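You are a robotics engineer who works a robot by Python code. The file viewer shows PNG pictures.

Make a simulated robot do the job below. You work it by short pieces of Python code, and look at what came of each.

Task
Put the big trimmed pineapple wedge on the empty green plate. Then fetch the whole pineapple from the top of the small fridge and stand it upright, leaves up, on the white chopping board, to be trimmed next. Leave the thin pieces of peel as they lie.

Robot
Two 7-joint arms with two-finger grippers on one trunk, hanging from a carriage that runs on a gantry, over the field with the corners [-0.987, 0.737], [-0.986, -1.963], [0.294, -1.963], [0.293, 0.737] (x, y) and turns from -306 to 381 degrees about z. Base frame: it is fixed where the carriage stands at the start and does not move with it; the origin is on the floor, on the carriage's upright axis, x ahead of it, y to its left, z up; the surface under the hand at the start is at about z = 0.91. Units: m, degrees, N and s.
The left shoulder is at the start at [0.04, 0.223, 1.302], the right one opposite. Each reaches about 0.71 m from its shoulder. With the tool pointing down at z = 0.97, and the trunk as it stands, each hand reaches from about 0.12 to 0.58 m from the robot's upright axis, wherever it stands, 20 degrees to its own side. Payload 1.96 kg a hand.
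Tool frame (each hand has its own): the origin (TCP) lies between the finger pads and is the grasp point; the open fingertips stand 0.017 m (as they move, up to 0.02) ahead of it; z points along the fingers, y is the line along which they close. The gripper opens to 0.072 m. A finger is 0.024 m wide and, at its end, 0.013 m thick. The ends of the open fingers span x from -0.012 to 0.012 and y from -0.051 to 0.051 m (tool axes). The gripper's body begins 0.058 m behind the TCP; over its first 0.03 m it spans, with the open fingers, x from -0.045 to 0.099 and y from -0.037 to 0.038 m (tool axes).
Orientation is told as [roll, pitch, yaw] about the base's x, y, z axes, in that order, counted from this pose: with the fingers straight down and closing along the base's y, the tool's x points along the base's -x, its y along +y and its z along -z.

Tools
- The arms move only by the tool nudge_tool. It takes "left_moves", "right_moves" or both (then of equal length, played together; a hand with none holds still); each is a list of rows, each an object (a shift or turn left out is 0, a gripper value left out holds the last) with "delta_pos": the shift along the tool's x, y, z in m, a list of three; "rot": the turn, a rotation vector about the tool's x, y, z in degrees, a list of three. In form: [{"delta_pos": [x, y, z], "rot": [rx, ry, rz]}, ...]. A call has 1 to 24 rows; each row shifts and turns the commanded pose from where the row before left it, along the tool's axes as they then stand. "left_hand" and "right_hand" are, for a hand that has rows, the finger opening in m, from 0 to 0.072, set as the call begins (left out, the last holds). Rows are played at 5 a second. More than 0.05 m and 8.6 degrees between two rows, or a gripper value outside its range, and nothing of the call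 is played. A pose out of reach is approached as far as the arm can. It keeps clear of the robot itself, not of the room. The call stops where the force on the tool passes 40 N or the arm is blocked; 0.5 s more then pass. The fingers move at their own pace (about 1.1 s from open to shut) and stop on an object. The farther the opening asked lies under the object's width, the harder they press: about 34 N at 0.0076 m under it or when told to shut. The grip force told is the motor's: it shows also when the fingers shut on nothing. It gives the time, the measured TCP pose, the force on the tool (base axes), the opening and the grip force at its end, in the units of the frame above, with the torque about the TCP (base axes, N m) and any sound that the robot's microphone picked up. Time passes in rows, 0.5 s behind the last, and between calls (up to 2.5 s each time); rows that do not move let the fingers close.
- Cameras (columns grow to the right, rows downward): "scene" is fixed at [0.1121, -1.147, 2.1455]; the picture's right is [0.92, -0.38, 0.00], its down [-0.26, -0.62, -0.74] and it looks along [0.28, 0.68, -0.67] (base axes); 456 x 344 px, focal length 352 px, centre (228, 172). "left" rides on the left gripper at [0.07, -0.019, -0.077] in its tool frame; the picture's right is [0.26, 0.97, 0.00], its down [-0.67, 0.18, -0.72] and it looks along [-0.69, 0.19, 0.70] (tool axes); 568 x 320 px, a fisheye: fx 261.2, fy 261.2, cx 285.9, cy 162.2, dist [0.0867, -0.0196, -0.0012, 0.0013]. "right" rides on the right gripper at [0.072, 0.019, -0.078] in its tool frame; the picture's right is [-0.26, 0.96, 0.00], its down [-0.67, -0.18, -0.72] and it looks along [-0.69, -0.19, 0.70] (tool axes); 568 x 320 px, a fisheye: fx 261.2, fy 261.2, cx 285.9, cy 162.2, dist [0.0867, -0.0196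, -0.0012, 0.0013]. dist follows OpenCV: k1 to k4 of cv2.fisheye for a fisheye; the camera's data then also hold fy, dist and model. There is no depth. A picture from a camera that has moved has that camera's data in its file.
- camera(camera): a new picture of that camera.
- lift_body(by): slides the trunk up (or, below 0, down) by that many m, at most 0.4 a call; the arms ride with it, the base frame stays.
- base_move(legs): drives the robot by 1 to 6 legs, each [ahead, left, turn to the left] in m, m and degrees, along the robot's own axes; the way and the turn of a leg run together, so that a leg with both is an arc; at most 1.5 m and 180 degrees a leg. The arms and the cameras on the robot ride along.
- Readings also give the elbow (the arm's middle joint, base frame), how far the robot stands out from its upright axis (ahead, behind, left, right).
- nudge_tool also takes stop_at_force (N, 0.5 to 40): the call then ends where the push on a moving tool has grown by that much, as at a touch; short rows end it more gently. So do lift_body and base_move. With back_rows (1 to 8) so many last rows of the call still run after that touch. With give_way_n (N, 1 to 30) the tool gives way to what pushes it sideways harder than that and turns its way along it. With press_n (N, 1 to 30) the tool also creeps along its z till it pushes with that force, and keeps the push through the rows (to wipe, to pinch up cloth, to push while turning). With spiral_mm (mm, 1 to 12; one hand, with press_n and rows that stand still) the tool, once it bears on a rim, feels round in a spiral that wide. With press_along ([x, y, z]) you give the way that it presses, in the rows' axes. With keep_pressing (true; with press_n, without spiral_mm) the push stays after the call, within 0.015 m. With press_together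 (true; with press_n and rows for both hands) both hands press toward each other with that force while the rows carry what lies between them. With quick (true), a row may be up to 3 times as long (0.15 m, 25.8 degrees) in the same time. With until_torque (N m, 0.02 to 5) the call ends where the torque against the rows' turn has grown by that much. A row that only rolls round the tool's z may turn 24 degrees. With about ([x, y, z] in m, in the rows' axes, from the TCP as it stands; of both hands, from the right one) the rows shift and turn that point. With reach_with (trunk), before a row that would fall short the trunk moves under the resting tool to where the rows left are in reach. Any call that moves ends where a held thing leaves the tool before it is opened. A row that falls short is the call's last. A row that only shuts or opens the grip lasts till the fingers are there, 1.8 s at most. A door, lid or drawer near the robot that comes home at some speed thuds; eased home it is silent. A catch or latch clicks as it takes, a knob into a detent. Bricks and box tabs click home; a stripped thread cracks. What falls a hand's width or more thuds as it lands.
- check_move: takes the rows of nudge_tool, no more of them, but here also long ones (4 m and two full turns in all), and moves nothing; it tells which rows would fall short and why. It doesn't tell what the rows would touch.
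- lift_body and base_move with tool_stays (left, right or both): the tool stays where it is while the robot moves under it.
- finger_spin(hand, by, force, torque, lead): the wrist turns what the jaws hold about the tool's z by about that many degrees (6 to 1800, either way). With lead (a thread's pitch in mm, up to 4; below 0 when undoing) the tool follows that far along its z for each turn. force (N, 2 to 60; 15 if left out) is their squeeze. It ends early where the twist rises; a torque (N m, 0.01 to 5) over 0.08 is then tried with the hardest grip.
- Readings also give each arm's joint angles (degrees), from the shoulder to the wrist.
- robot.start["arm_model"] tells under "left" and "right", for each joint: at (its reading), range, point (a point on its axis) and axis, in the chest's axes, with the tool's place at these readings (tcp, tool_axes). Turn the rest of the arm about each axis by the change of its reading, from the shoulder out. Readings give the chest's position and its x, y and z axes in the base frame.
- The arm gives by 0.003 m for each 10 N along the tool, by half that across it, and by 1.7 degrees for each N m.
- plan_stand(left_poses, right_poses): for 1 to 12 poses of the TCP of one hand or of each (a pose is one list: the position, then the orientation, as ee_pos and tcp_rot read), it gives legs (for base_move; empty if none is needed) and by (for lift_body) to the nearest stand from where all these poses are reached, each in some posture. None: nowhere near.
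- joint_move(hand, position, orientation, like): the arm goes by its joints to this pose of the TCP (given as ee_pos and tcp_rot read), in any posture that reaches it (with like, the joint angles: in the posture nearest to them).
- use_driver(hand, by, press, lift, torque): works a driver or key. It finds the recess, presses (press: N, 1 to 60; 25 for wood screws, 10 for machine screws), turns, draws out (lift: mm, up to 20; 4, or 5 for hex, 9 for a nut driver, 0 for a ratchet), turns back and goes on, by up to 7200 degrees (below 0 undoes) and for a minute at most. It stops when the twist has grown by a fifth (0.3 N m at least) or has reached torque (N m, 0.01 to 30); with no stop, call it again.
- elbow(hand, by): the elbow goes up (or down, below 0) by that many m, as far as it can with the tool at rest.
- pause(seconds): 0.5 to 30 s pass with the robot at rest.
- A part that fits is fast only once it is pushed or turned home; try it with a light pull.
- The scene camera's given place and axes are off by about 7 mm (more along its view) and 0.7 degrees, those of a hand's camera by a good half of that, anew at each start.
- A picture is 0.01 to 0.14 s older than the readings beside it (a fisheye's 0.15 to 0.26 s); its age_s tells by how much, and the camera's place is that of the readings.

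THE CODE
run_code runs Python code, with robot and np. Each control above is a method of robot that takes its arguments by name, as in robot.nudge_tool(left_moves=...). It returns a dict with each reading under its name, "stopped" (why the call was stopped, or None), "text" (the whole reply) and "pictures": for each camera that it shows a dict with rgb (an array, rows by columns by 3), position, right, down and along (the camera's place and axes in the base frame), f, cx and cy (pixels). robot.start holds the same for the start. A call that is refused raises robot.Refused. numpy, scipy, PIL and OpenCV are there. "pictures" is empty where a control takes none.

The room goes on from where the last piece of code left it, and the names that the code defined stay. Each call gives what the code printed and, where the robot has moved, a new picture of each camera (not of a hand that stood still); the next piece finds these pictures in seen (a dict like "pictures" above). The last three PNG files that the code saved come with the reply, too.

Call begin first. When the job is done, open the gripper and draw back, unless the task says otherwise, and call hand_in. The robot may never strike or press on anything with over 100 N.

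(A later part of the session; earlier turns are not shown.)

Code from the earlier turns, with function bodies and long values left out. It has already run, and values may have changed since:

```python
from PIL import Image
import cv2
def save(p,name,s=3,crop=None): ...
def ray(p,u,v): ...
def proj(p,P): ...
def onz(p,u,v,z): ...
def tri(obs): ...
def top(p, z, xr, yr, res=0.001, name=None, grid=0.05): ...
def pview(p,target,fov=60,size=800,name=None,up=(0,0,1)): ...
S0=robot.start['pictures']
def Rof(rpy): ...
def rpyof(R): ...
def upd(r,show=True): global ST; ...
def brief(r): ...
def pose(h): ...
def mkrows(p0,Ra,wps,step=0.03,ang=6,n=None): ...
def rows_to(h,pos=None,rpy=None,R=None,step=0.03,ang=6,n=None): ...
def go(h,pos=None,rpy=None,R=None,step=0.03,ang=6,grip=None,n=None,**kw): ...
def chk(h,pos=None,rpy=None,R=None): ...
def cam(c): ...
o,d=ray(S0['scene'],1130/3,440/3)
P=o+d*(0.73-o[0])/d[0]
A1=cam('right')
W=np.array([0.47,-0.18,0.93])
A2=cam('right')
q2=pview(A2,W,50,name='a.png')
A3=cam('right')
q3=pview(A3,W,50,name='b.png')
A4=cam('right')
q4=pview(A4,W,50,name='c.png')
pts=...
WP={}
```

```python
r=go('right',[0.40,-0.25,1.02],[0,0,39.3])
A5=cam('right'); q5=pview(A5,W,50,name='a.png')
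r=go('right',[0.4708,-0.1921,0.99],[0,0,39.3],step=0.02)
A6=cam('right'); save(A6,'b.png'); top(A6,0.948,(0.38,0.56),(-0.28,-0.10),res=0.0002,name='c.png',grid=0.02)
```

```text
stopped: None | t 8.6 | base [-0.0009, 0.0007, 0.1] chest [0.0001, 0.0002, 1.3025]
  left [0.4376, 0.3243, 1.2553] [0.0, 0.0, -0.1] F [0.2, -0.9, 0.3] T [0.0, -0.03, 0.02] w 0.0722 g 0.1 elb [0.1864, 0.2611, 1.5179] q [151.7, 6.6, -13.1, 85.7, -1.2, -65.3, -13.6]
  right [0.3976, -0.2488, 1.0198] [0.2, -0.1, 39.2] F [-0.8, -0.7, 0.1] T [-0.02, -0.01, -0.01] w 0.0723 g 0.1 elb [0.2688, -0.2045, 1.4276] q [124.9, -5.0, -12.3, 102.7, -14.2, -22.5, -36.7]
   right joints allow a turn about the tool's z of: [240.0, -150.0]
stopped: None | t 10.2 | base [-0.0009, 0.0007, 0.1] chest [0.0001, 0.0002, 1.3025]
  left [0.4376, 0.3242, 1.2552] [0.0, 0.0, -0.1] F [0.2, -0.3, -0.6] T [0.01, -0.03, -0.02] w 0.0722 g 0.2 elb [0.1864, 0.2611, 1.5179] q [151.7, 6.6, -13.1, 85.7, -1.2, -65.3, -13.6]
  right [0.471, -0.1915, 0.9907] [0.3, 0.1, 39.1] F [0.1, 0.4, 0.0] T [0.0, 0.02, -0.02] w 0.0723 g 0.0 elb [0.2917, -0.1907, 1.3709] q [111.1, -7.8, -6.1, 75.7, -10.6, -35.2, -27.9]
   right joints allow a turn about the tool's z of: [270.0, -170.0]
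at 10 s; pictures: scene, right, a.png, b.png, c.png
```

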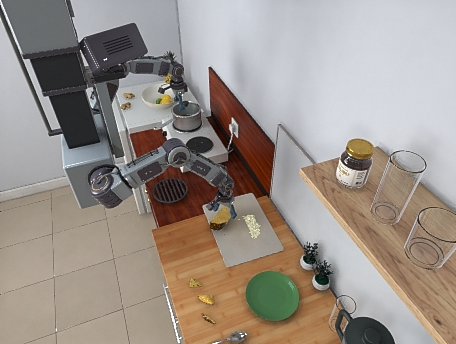

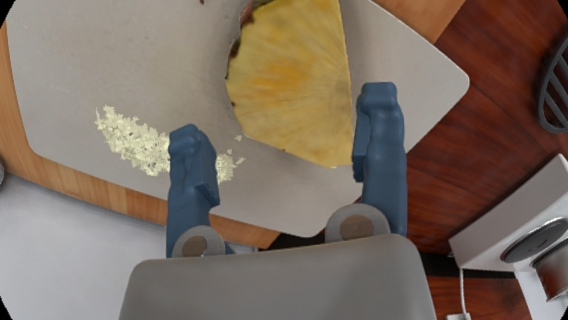

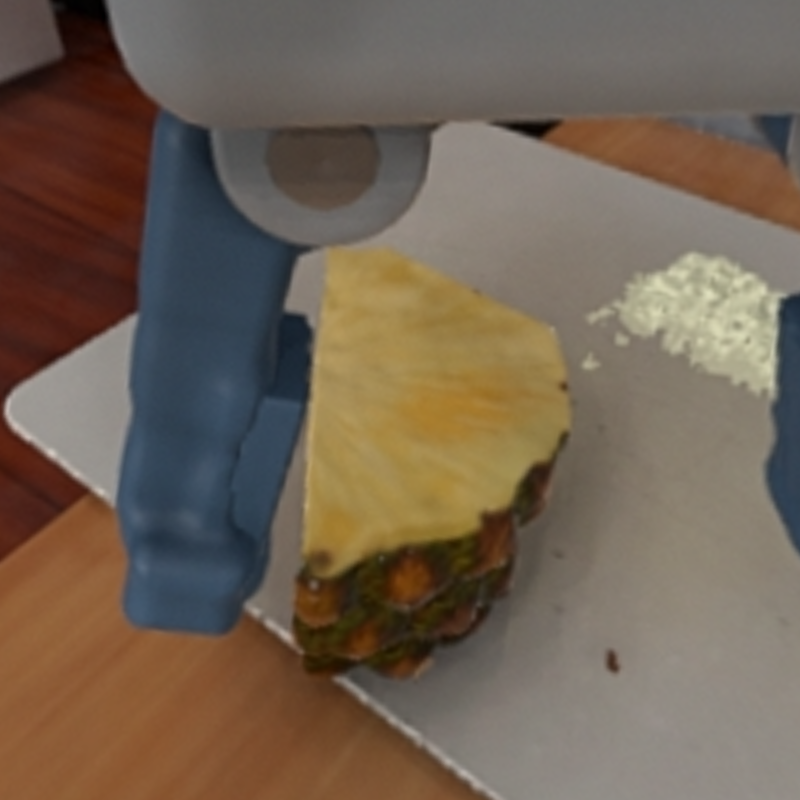

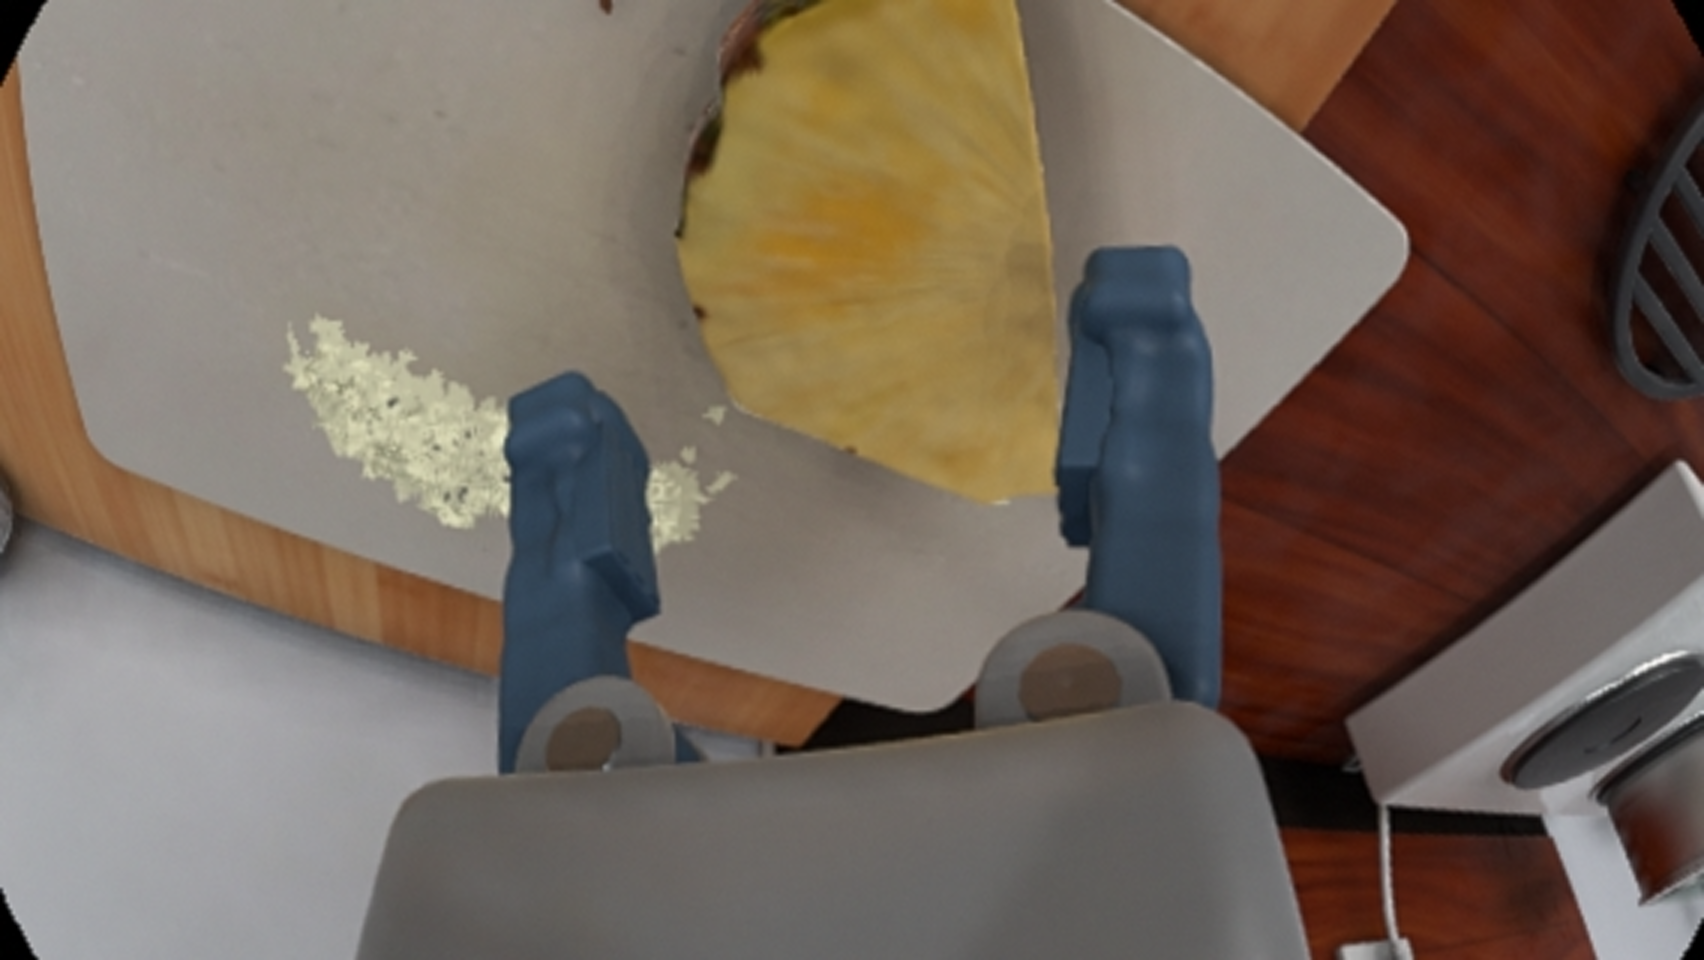

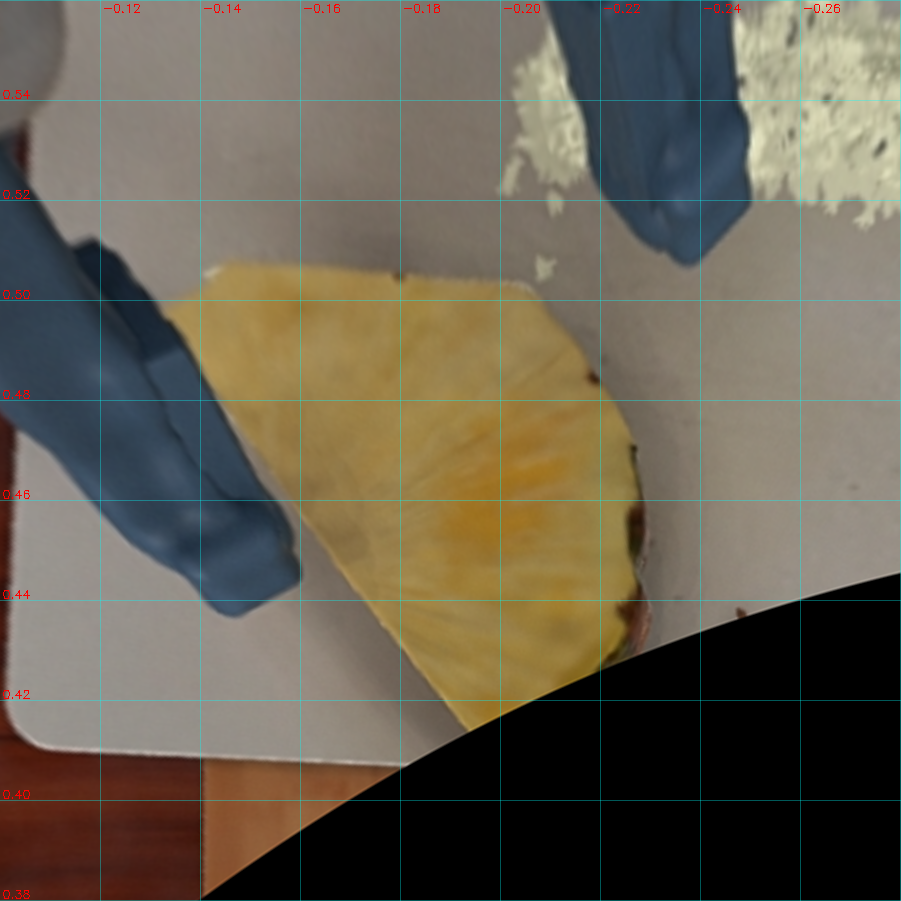

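```python
def overlay(p,polys,name,s=3):
    im=cv2.resize(p['rgb'],None,fx=s,fy=s,interpolation=cv2.INTER_CUBIC)
    for P,col in polys:
        P=np.array(P); pts=[]
        for i in range(len(P)-1): pts+=list(np.linspace(P[i],P[i+1],10))
        uv=(proj(p,np.array(pts))+0.5)*s
        cv2.polylines(im,[uv.astype(np.int32)],False,col,1)
    Image.fromarray(im).save(name)
def rect(pos,R,y0,y1,z):
    return [pos+R@np.array(v) for v in [(-.012,y0,z),(.012,y0,z),(.012,y1,z),(-.012,y1,z),(-.012,y0,z)]]
p,R=pose('right')
polys=[(rect(p,R,.036,.051,.017),(255,0,0)),(rect(p,R,-.036,-.051,.017),(255,0,0))]
dz=p[2]-0.948
polys+=[(rect(p,R,.036,.051,dz),(0,255,0)),(rect(p,R,-.036,-.051,dz),(0,255,0))]
overlay(A6,polys,'a.png')
for u,v in [(1015,0),(1040,160),(1055,300),(735,405),(698,312),(678,236)]:
    X=onz(A6,u/3-.5,v/3-.5,0.948); print(X.round(4),(R.T@(X-p)).round(4))
```

```text
[ 0.4136 -0.1937  0.948 ] [0.0459 0.0342 0.043 ]
[ 0.434  -0.1775  0.948 ] [0.0198 0.0339 0.0429]
[ 0.4558 -0.1609  0.948 ] [-0.0076  0.0332  0.0429]
[ 0.5026 -0.2059  0.948 ] [-0.0155 -0.0313  0.0425]
[ 0.4843 -0.219   0.948 ] [ 0.0069 -0.0299  0.0426]
[ 0.4707 -0.2266  0.948 ] [ 0.0223 -0.0273  0.0426]
at 10 s; pictures: a.png
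```

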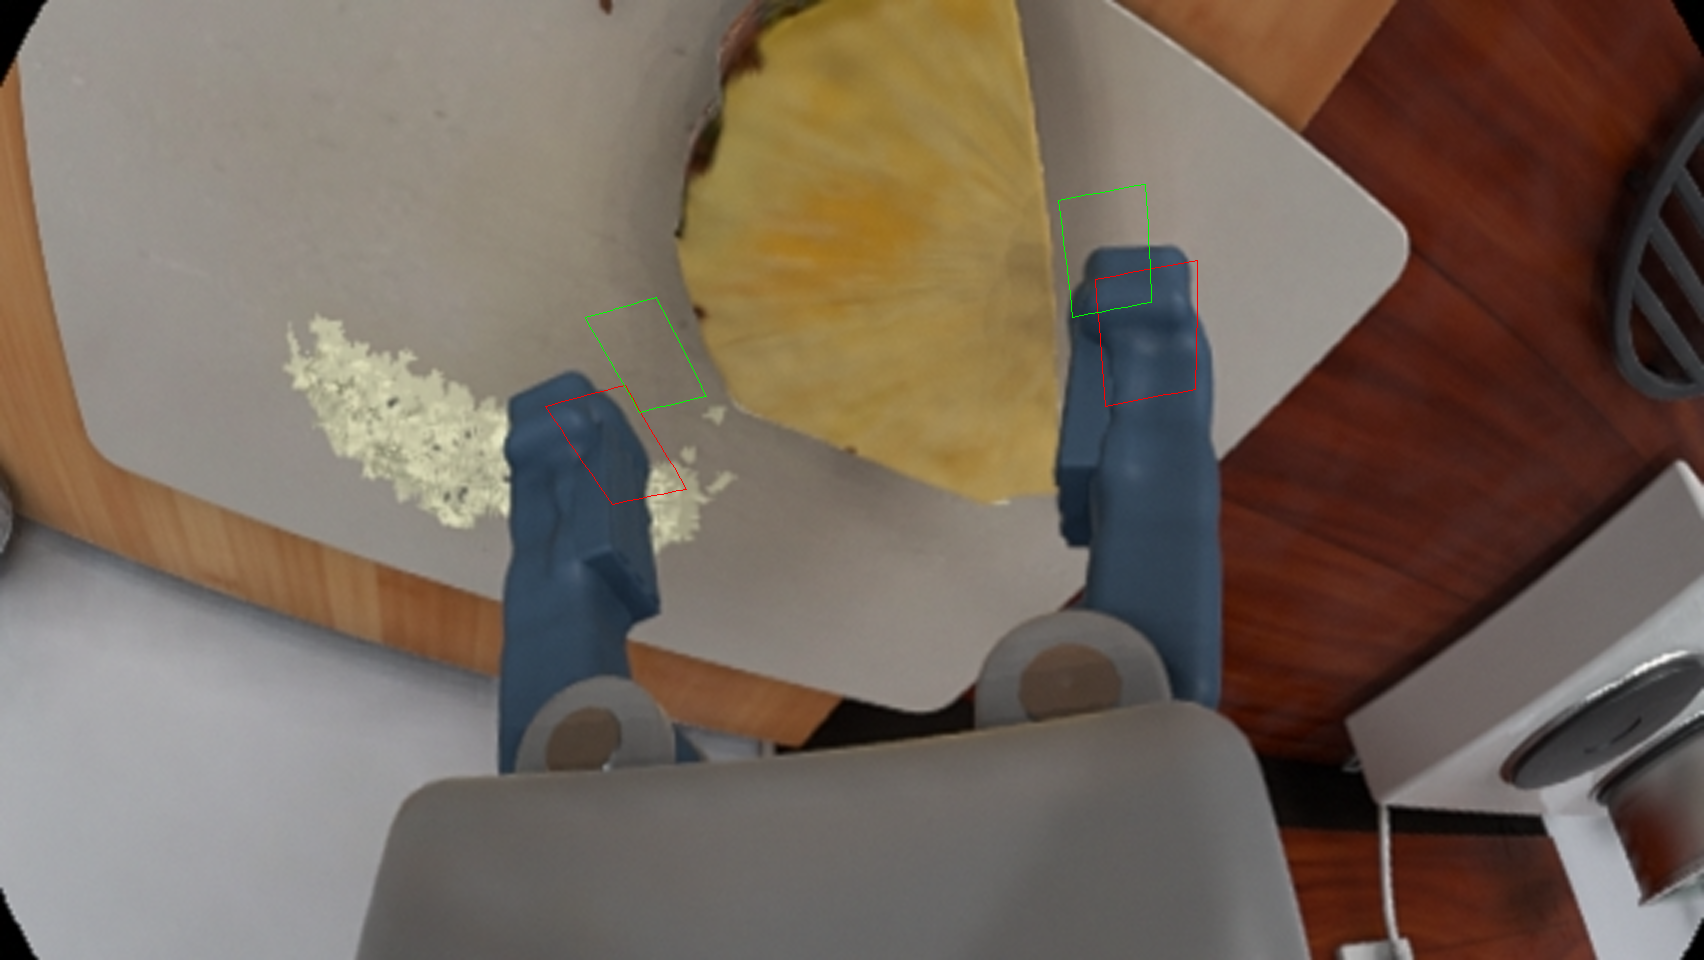

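```python
Z={'delta_pos':[0,0,0],'rot':[0,0,0]}
r=upd(robot.nudge_tool(right_moves=[Z]*7,right_hand=0.0,left_moves=[Z]*7,left_hand=0.0))
C1=cam('right'); C2=cam('left')
for h,C,nm in(('right',C1,'a.png'),('left',C2,'b.png')):
    p,R=pose(h)
    polys=[([p+R@np.array(v) for v in [(.012,0,-.03),(.012,0,.02),(-.012,0,.02),(-.012,0,-.03)]],(255,0,0))]
    overlay(C,polys,nm)
r=upd(robot.nudge_tool(right_moves=[Z]*7,right_hand=0.072,left_moves=[Z]*7,left_hand=0.072))
```

```text
stopped: None | t 12.7 | base [-0.0009, 0.0007, 0.1] chest [0.0001, 0.0002, 1.3025]
  left [0.4376, 0.3242, 1.2552] [0.0, 0.0, -0.1] F [-0.1, 0.6, -0.4] T [0.02, 0.01, 0.01] w 0.0 g 32.7 elb [0.1864, 0.2611, 1.5179] q [151.7, 6.6, -13.1, 85.7, -1.2, -65.3, -13.6]
  right [0.4711, -0.1913, 0.9906] [0.2, 0.0, 39.1] F [0.6, 0.1, -0.2] T [-0.02, 0.02, 0.01] w 0.0001 g 32.3 elb [0.2917, -0.1907, 1.3709] q [111.1, -7.8, -6.1, 75.7, -10.6, -35.1, -27.9]
   left joints allow a turn about the tool's z of: [210.0, -240.0] / right joints allow a turn about the tool's z of: [270.0, -170.0]
stopped: None | t 15.3 | base [-0.0009, 0.0007, 0.1] chest [0.0001, 0.0002, 1.3025]
  left [0.4376, 0.3242, 1.2552] [0.0, 0.0, -0.1] F [-0.1, 1.1, -0.2] T [0.01, -0.01, -0.02] w 0.0722 g 0.1 elb [0.1864, 0.2611, 1.5179] q [151.7, 6.6, -13.1, 85.7, -1.2, -65.3, -13.6]
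  right [0.4711, -0.1913, 0.9906] [0.2, 0.0, 39.1] F [0.1, -0.6, -0.6] T [-0.01, -0.01, 0.02] w 0.0716 g 0.0 elb [0.2917, -0.1907, 1.3709] q [111.1, -7.8, -6.1, 75.7, -10.6, -35.1, -27.9]
   left joints allow a turn about the tool's z of: [210.0, -240.0] / right joints allow a turn about the tool's z of: [270.0, -170.0]
at 15 s; pictures: scene, a.png, b.png
```

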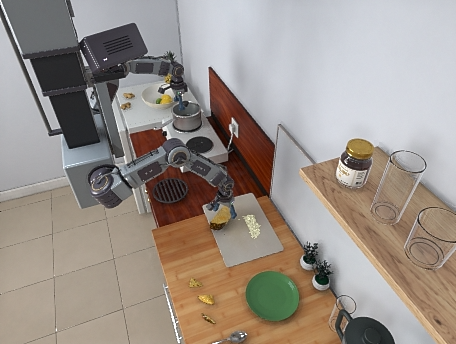

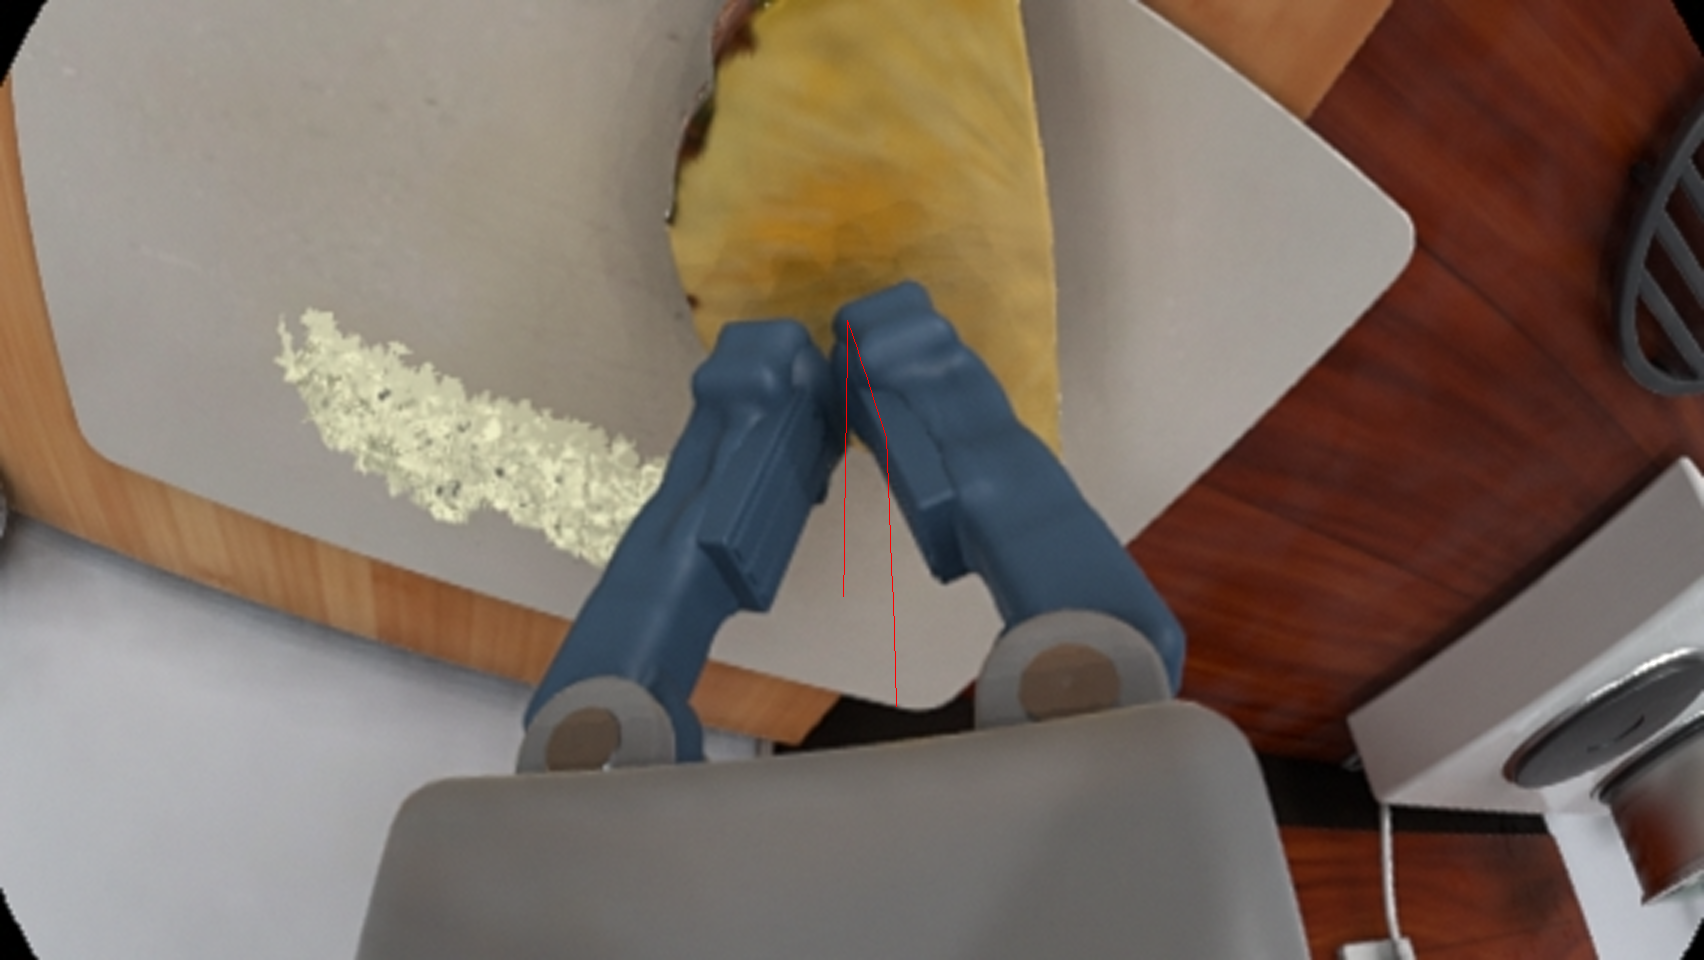

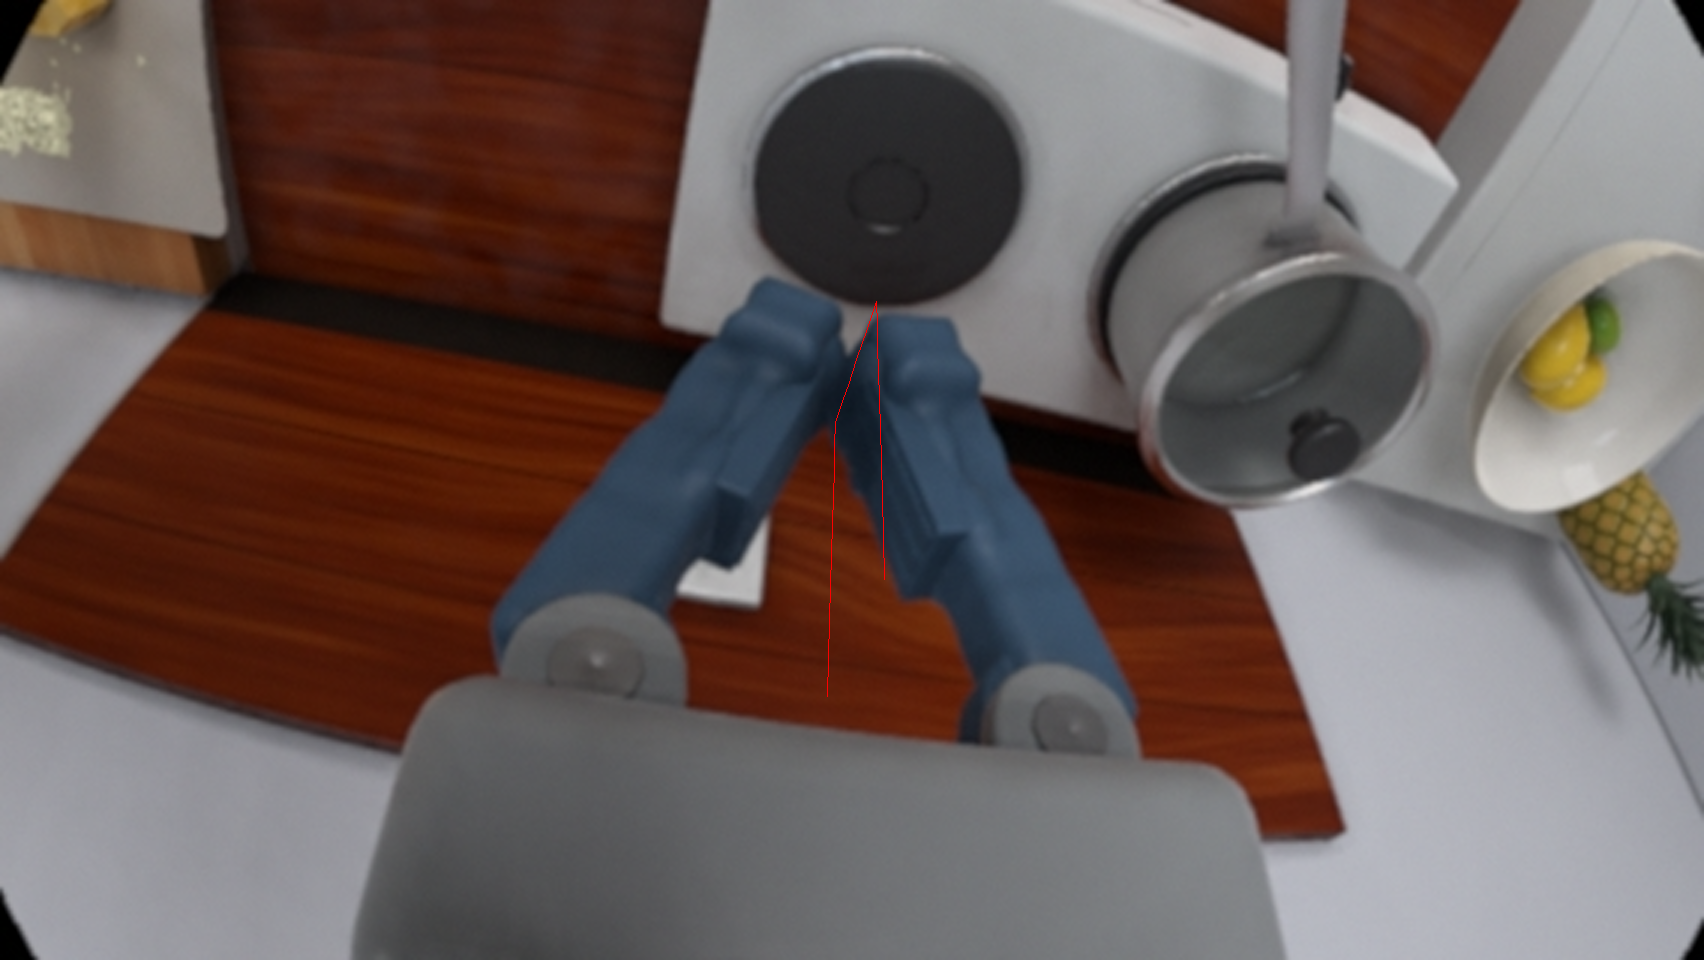

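```python
p,R=pose('right')
for u,v in [(1020,0),(1043,160),(1057,300),(692,302),(670,222)]:
    X=onz(C1,u/3-.5,v/3-.5,0.948); print(X.round(4),(R.T@(X-p)).round(4))
tg=p+R@np.array([0.003,0.005,0]); tg[2]=0.973
r=go('right',tg,[0,0,38],step=0.01)
upd(robot.pause(seconds=0.5))
A7=cam('right')
p,R=pose('right')
dz=p[2]-0.948; off=R@np.array([0.002,-0.004,0])
polys=[(rect(p+off,R,.036,.051,.017),(255,0,0)),(rect(p+off,R,-.036,-.051,.017),(255,0,0))]
polys+=[(rect(p+off,R,.036,.051,dz),(0,255,0)),(rect(p+off,R,-.036,-.051,dz),(0,255,0))]
overlay(A7,polys,'a.png')
```

```text
[ 0.4134 -0.193   0.948 ] [0.0459 0.0349 0.0427]
[ 0.4339 -0.177   0.948 ] [0.0199 0.0344 0.0427]
[ 0.4556 -0.1605  0.948 ] [-0.0075  0.0335  0.0427]
[ 0.4827 -0.2205  0.948 ] [ 0.0094 -0.0301  0.0425]
[ 0.4687 -0.2285  0.948 ] [ 0.0253 -0.0275  0.0425]
stopped: None | t 16.2 | base [-0.0009, 0.0007, 0.1] chest [0.0001, 0.0002, 1.3025]
  left [0.4376, 0.3242, 1.2552] [0.0, 0.0, -0.1] F [-0.9, 0.6, 0.9] T [-0.02, 0.0, 0.01] w 0.0722 g 0.1 elb [0.1864, 0.2611, 1.5179] q [151.7, 6.6, -13.1, 85.7, -1.2, -65.3, -13.6]
  right [0.4665, -0.1905, 0.9744] [-0.3, -0.2, 38.1] F [-0.3, 0.2, -0.6] T [0.01, -0.02, 0.01] w 0.0716 g 0.1 elb [0.2945, -0.189, 1.3605] q [109.0, -8.1, -6.0, 76.2, -9.7, -32.2, -27.1]
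   right joints allow a turn about the tool's z of: [260.0, -170.0]
stopped: None | t 16.7 | base [-0.0009, 0.0007, 0.1] chest [0.0001, 0.0002, 1.3025]
  left [0.4376, 0.3242, 1.2552] [0.0, 0.0, -0.1] F [-1.0, 0.5, 0.3] T [0.01, 0.01, 0.0] w 0.0722 g 0.1 elb [0.1864, 0.2611, 1.5179] q [151.7, 6.6, -13.1, 85.7, -1.2, -65.3, -13.6]
  right [0.4664, -0.1905, 0.9743] [-0.3, -0.2, 38.1] F [0.1, -0.2, 0.8] T [-0.02, 0.01, 0.03] w 0.0716 g 0.0 elb [0.2945, -0.189, 1.3605] q [109.1, -8.1, -6.0, 76.3, -9.7, -32.2, -27.1]
at 17 s; pictures: scene, right, a.png
```

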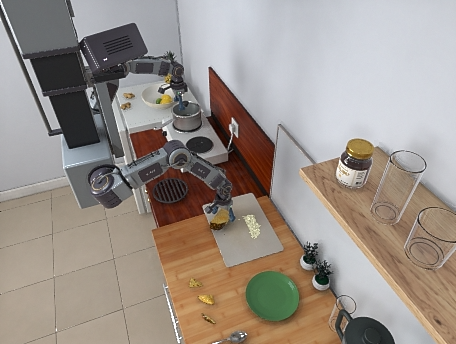

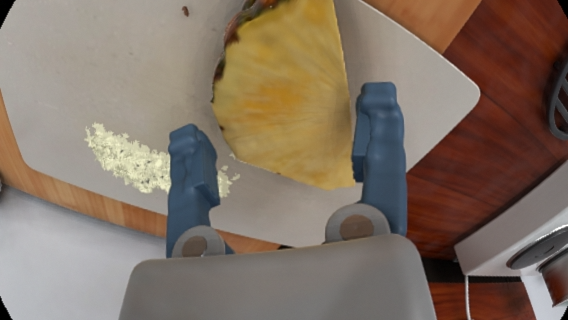

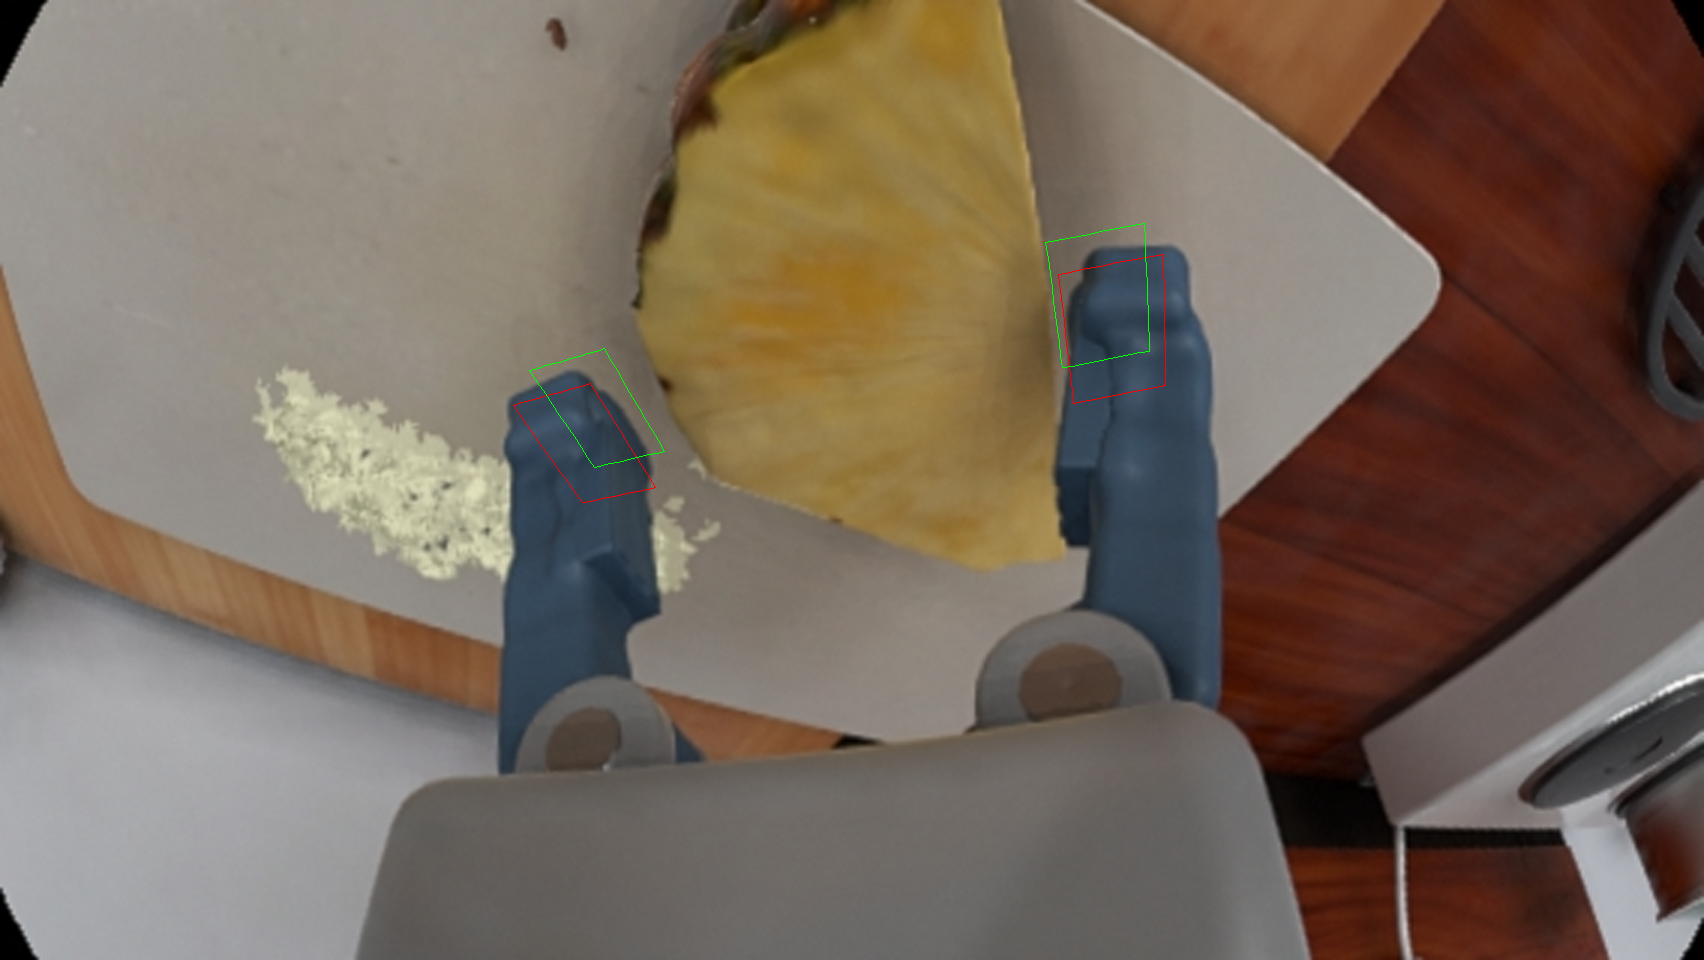

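```python
p,R=pose('right')
tg=p+R@np.array([0,0.002,0])
r=go('right',tg,[0,0,38],n=2)
tg[2]=0.932
r=go('right',tg,[0,0,38],step=0.004,stop_at_force=3)
A8=cam('right'); save(A8,'a.png')
```

```text
stopped: None | t 17.3 | base [-0.0009, 0.0007, 0.1] chest [0.0001, 0.0002, 1.3025]
  left [0.4376, 0.3243, 1.2552] [0.0, 0.0, -0.1] F [0.8, -0.7, -0.1] T [0.04, 0.02, -0.02] w 0.0722 g 0.1 elb [0.1864, 0.2611, 1.5179] q [151.7, 6.6, -13.1, 85.7, -1.2, -65.3, -13.6]
  right [0.4655, -0.1903, 0.9719] [0.2, 0.1, 38.1] F [-0.2, -0.3, -1.0] T [0.02, 0.0, 0.02] w 0.0716 g 0.1 elb [0.2898, -0.1878, 1.3587] q [108.7, -8.0, -5.8, 75.8, -9.8, -32.8, -27.0]
   right joints allow a turn about the tool's z of: [260.0, -170.0]
stopped: stopped in row 8 (right hand): the force on the tool changed by as much as was asked; the commanded pose now lies on the row's line, as far along as the tool got | t 19.4 | base [-0.0009, 0.0007, 0.1] chest [0.0001, 0.0002, 1.3024]
  left [0.4377, 0.3243, 1.2552] [0.0, 0.0, -0.1] F [-0.5, 0.8, -0.1] T [-0.02, 0.01, 0.0] w 0.0722 g 0.0 elb [0.1864, 0.2611, 1.5179] q [151.7, 6.6, -13.1, 85.7, -1.2, -65.3, -13.6]
  right [0.4661, -0.1896, 0.9478] [0.3, 0.1, 38.1] F [0.0, -0.4, -0.6] T [0.03, 0.0, -0.01] w 0.0721 g 0.9 elb [0.2985, -0.1925, 1.337] q [103.9, -7.8, -5.9, 71.9, -9.2, -31.8, -27.0]
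   right joints allow a turn about the tool's z of: [270.0, -180.0] / stopped in row 8 (right hand): the force on the tool changed by as much as was asked; the commanded pose now lies on the row's line, as far along as the tool got
at 19 s; pictures: scene, right, a.png
```

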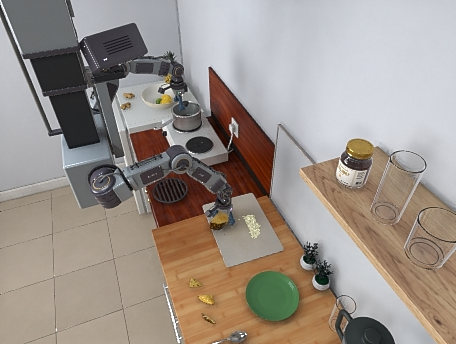

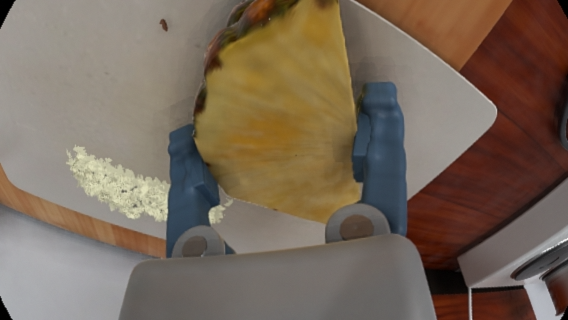

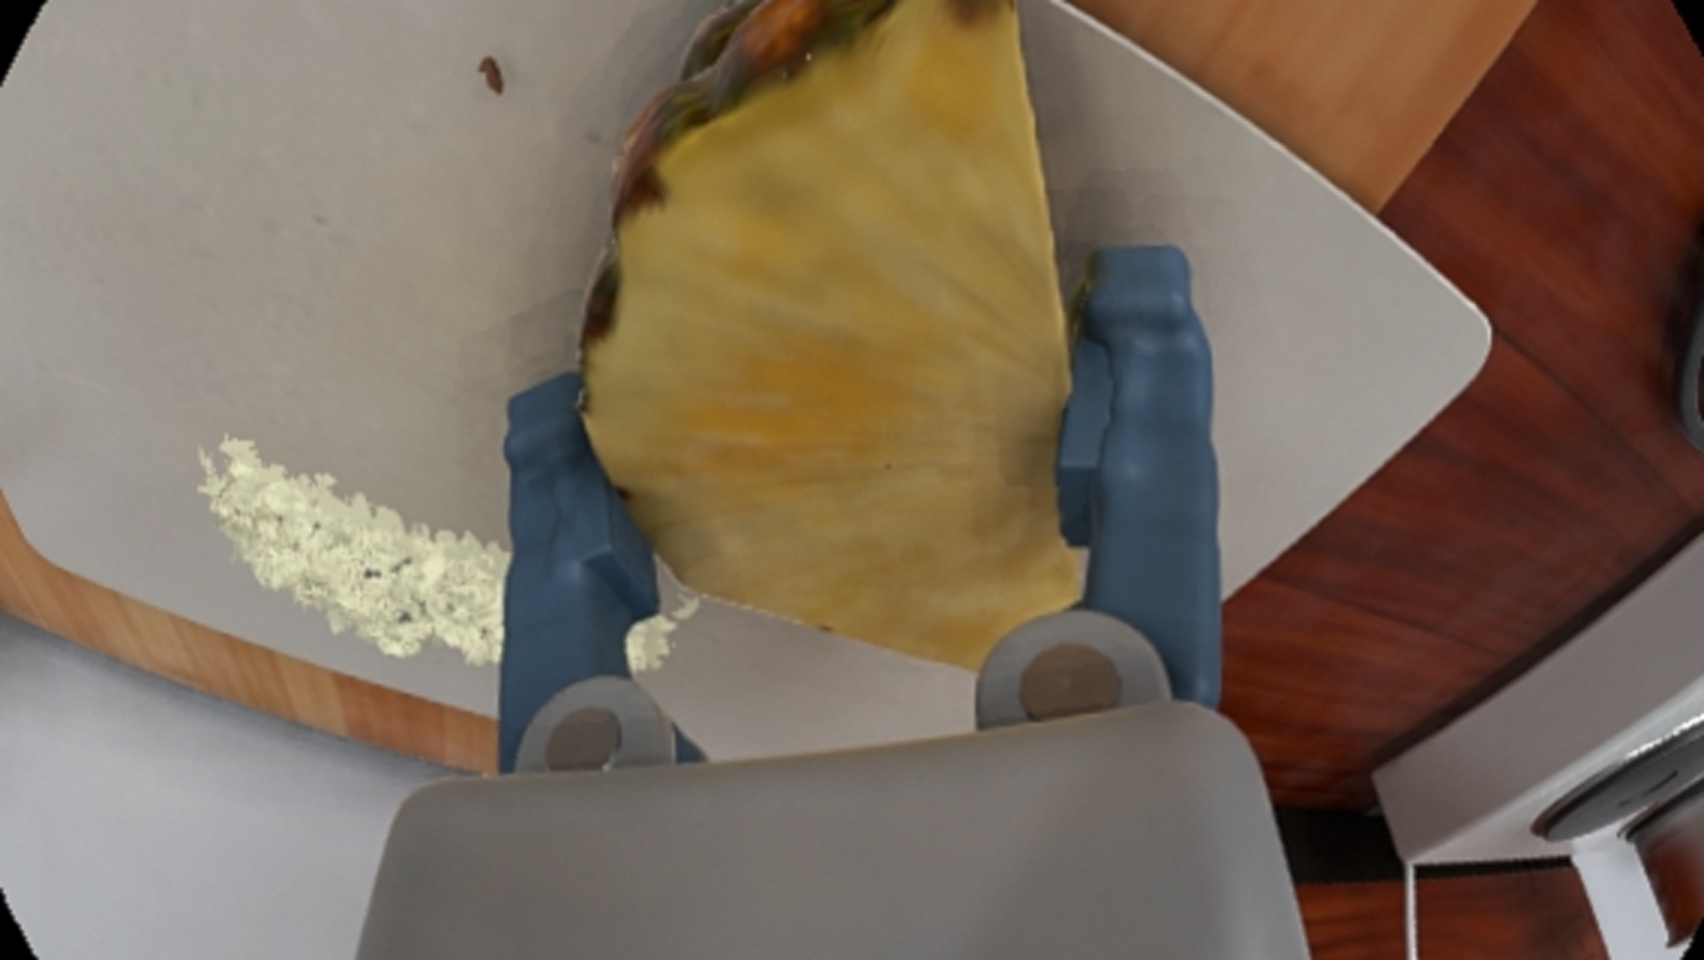

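```python
p,R=pose('right')
def ontoolx(C,p,R,u,v,x):
    o,d=ray(C,u,v); o=R.T@(o-p); d=R.T@d; return o+d*(x-o[0])/d[0]
for nm,u,v in [('R pad top inner',1060,465),('R pad low inner',1082,340),('R tip',1092,255),('L pad top inner',610,553),('L pad low inner',597,420),('L tip',582,375)]:
    print(nm,ontoolx(A8,p,R,u/3-.5,v/3-.5,0.012).round(4))
for u,v in [(1020,50),(1048,200),(1068,370),(690,592),(622,494),(583,410)]:
    X=onz(A8,u/3-.5,v/3-.5,0.948); print(X.round(4),(R.T@(X-p)).round(4))
print(tri([(A8,622/3-.5,494/3-.5),(A7,666/3-.5,384/3-.5),(q3,548,419),(q5,563,386)]))
```

```text
R pad top inner [ 0.012   0.0267 -0.0201]
R pad low inner [0.012  0.0333 0.0004]
R tip [0.012  0.039  0.0197]
L pad top inner [ 0.012  -0.0259 -0.0208]
L pad low inner [ 0.012  -0.035   0.0062]
L tip [ 0.012  -0.0416  0.0194]
[ 0.4086 -0.1954  0.948 ] [0.0488 0.0309 0.    ]
[ 0.4217 -0.1847  0.948 ] [0.0319 0.0313 0.    ]
[ 0.4406 -0.1701  0.948 ] [ 0.0081  0.0311 -0.    ]
[ 0.5044 -0.2028  0.948 ] [-0.022  -0.0341 -0.0004]
[ 0.485 -0.218  0.948] [ 0.0026 -0.034  -0.0004]
[ 0.4709 -0.2261  0.948 ] [ 0.0187 -0.0317 -0.0003]
(array([ 0.4884852 , -0.21885927,  0.94344198]), [0.0014, 0.0007, 0.0003, 0.0009])
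at 19 s; pictures: none, as the robot has not moved
```

```python
def grip(h,w,n=5):
    return upd(robot.nudge_tool(**{h+'_moves':[Z]*n,h+'_hand':w}))
r=grip('right',0.065)
```

```text
stopped: None | t 20.9 | base [-0.0009, 0.0007, 0.1] chest [0.0002, 0.0002, 1.3025]
  left [0.4377, 0.3242, 1.2552] [0.0, 0.0, -0.1] F [-0.5, 0.1, 0.4] T [-0.04, 0.01, -0.02] w 0.0722 g 0.0 elb [0.1864, 0.2611, 1.5179] q [151.7, 6.6, -13.1, 85.7, -1.2, -65.3, -13.6]
  right [0.466, -0.1901, 0.948] [-0.1, 0.2, 38.0] F [0.0, -0.7, -0.1] T [0.0, 0.01, 0.01] w 0.067 g 7.5 elb [0.297, -0.1875, 1.3355] q [103.9, -8.1, -6.1, 72.0, -9.0, -31.7, -27.0]
   right joints allow a turn about the tool's z of: [270.0, -180.0]
at 21 s; pictures: scene, right
```

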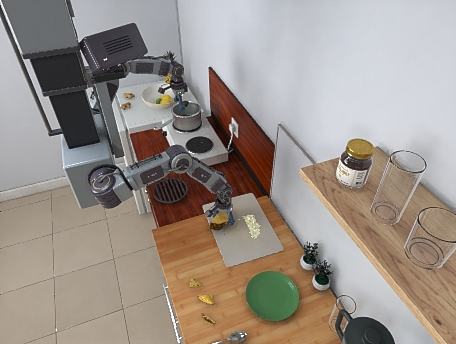

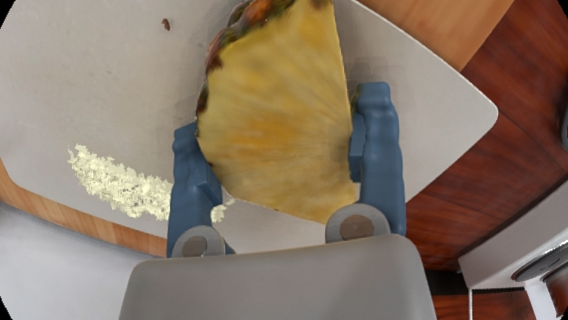

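```python
r=grip('right',0.0615)
G0=cam('right')
p,R=pose('right'); PG=p.copy()
r=go('right',p+[0,0,0.015],step=0.004)
upd(robot.pause(seconds=1))
G1=cam('right'); save(np.vstack([G0['rgb'],G1['rgb']]),'a.png',2)
```

```text
stopped: None | t 22.3 | base [-0.0009, 0.0007, 0.1] chest [0.0001, 0.0003, 1.3025]
  left [0.4376, 0.3243, 1.2552] [0.0, 0.0, -0.1] F [0.2, 0.0, -0.2] T [-0.03, 0.01, -0.01] w 0.0722 g 0.0 elb [0.1864, 0.2611, 1.5179] q [151.7, 6.6, -13.1, 85.7, -1.2, -65.3, -13.6]
  right [0.4658, -0.1899, 0.9479] [0.0, 0.2, 38.0] F [-0.5, 0.3, 0.2] T [0.06, 0.03, -0.02] w 0.0651 g 12.8 elb [0.2973, -0.1883, 1.3353] q [103.9, -8.0, -6.0, 71.9, -9.1, -31.8, -27.0]
   right joints allow a turn about the tool's z of: [270.0, -180.0]
stopped: None | t 23.6 | base [-0.0009, 0.0007, 0.1] chest [-0.0, 0.0003, 1.3025]
  left [0.4375, 0.3243, 1.2552] [0.0, 0.0, -0.1] F [0.4, -0.1, 0.7] T [0.02, -0.01, 0.0] w 0.0722 g 0.0 elb [0.1864, 0.2611, 1.5179] q [151.7, 6.6, -13.1, 85.7, -1.2, -65.3, -13.6]
  right [0.4654, -0.189, 0.9622] [-0.1, 0.2, 38.0] F [-0.2, 1.3, -1.4] T [0.0, -0.04, 0.03] w 0.0651 g 13.0 elb [0.2948, -0.1886, 1.349] q [106.8, -8.3, -5.9, 74.3, -9.3, -32.3, -26.9]
   right joints allow a turn about the tool's z of: [270.0, -170.0]
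stopped: None | t 24.6 | base [-0.0009, 0.0007, 0.1] chest [-0.0, 0.0002, 1.3025]
  left [0.4375, 0.3243, 1.2552] [0.0, 0.0, -0.1] F [1.1, -0.1, -0.4] T [0.01, 0.01, 0.04] w 0.0722 g 0.0 elb [0.1864, 0.2611, 1.5179] q [151.7, 6.6, -13.1, 85.7, -1.2, -65.3, -13.6]
  right [0.4655, -0.1889, 0.9623] [-0.1, 0.2, 38.0] F [0.6, -0.4, -1.4] T [-0.02, -0.05, -0.03] w 0.0651 g 12.4 elb [0.2948, -0.1886, 1.349] q [106.8, -8.3, -5.9, 74.2, -9.3, -32.3, -26.9]
at 25 s; pictures: scene, right, a.png
```

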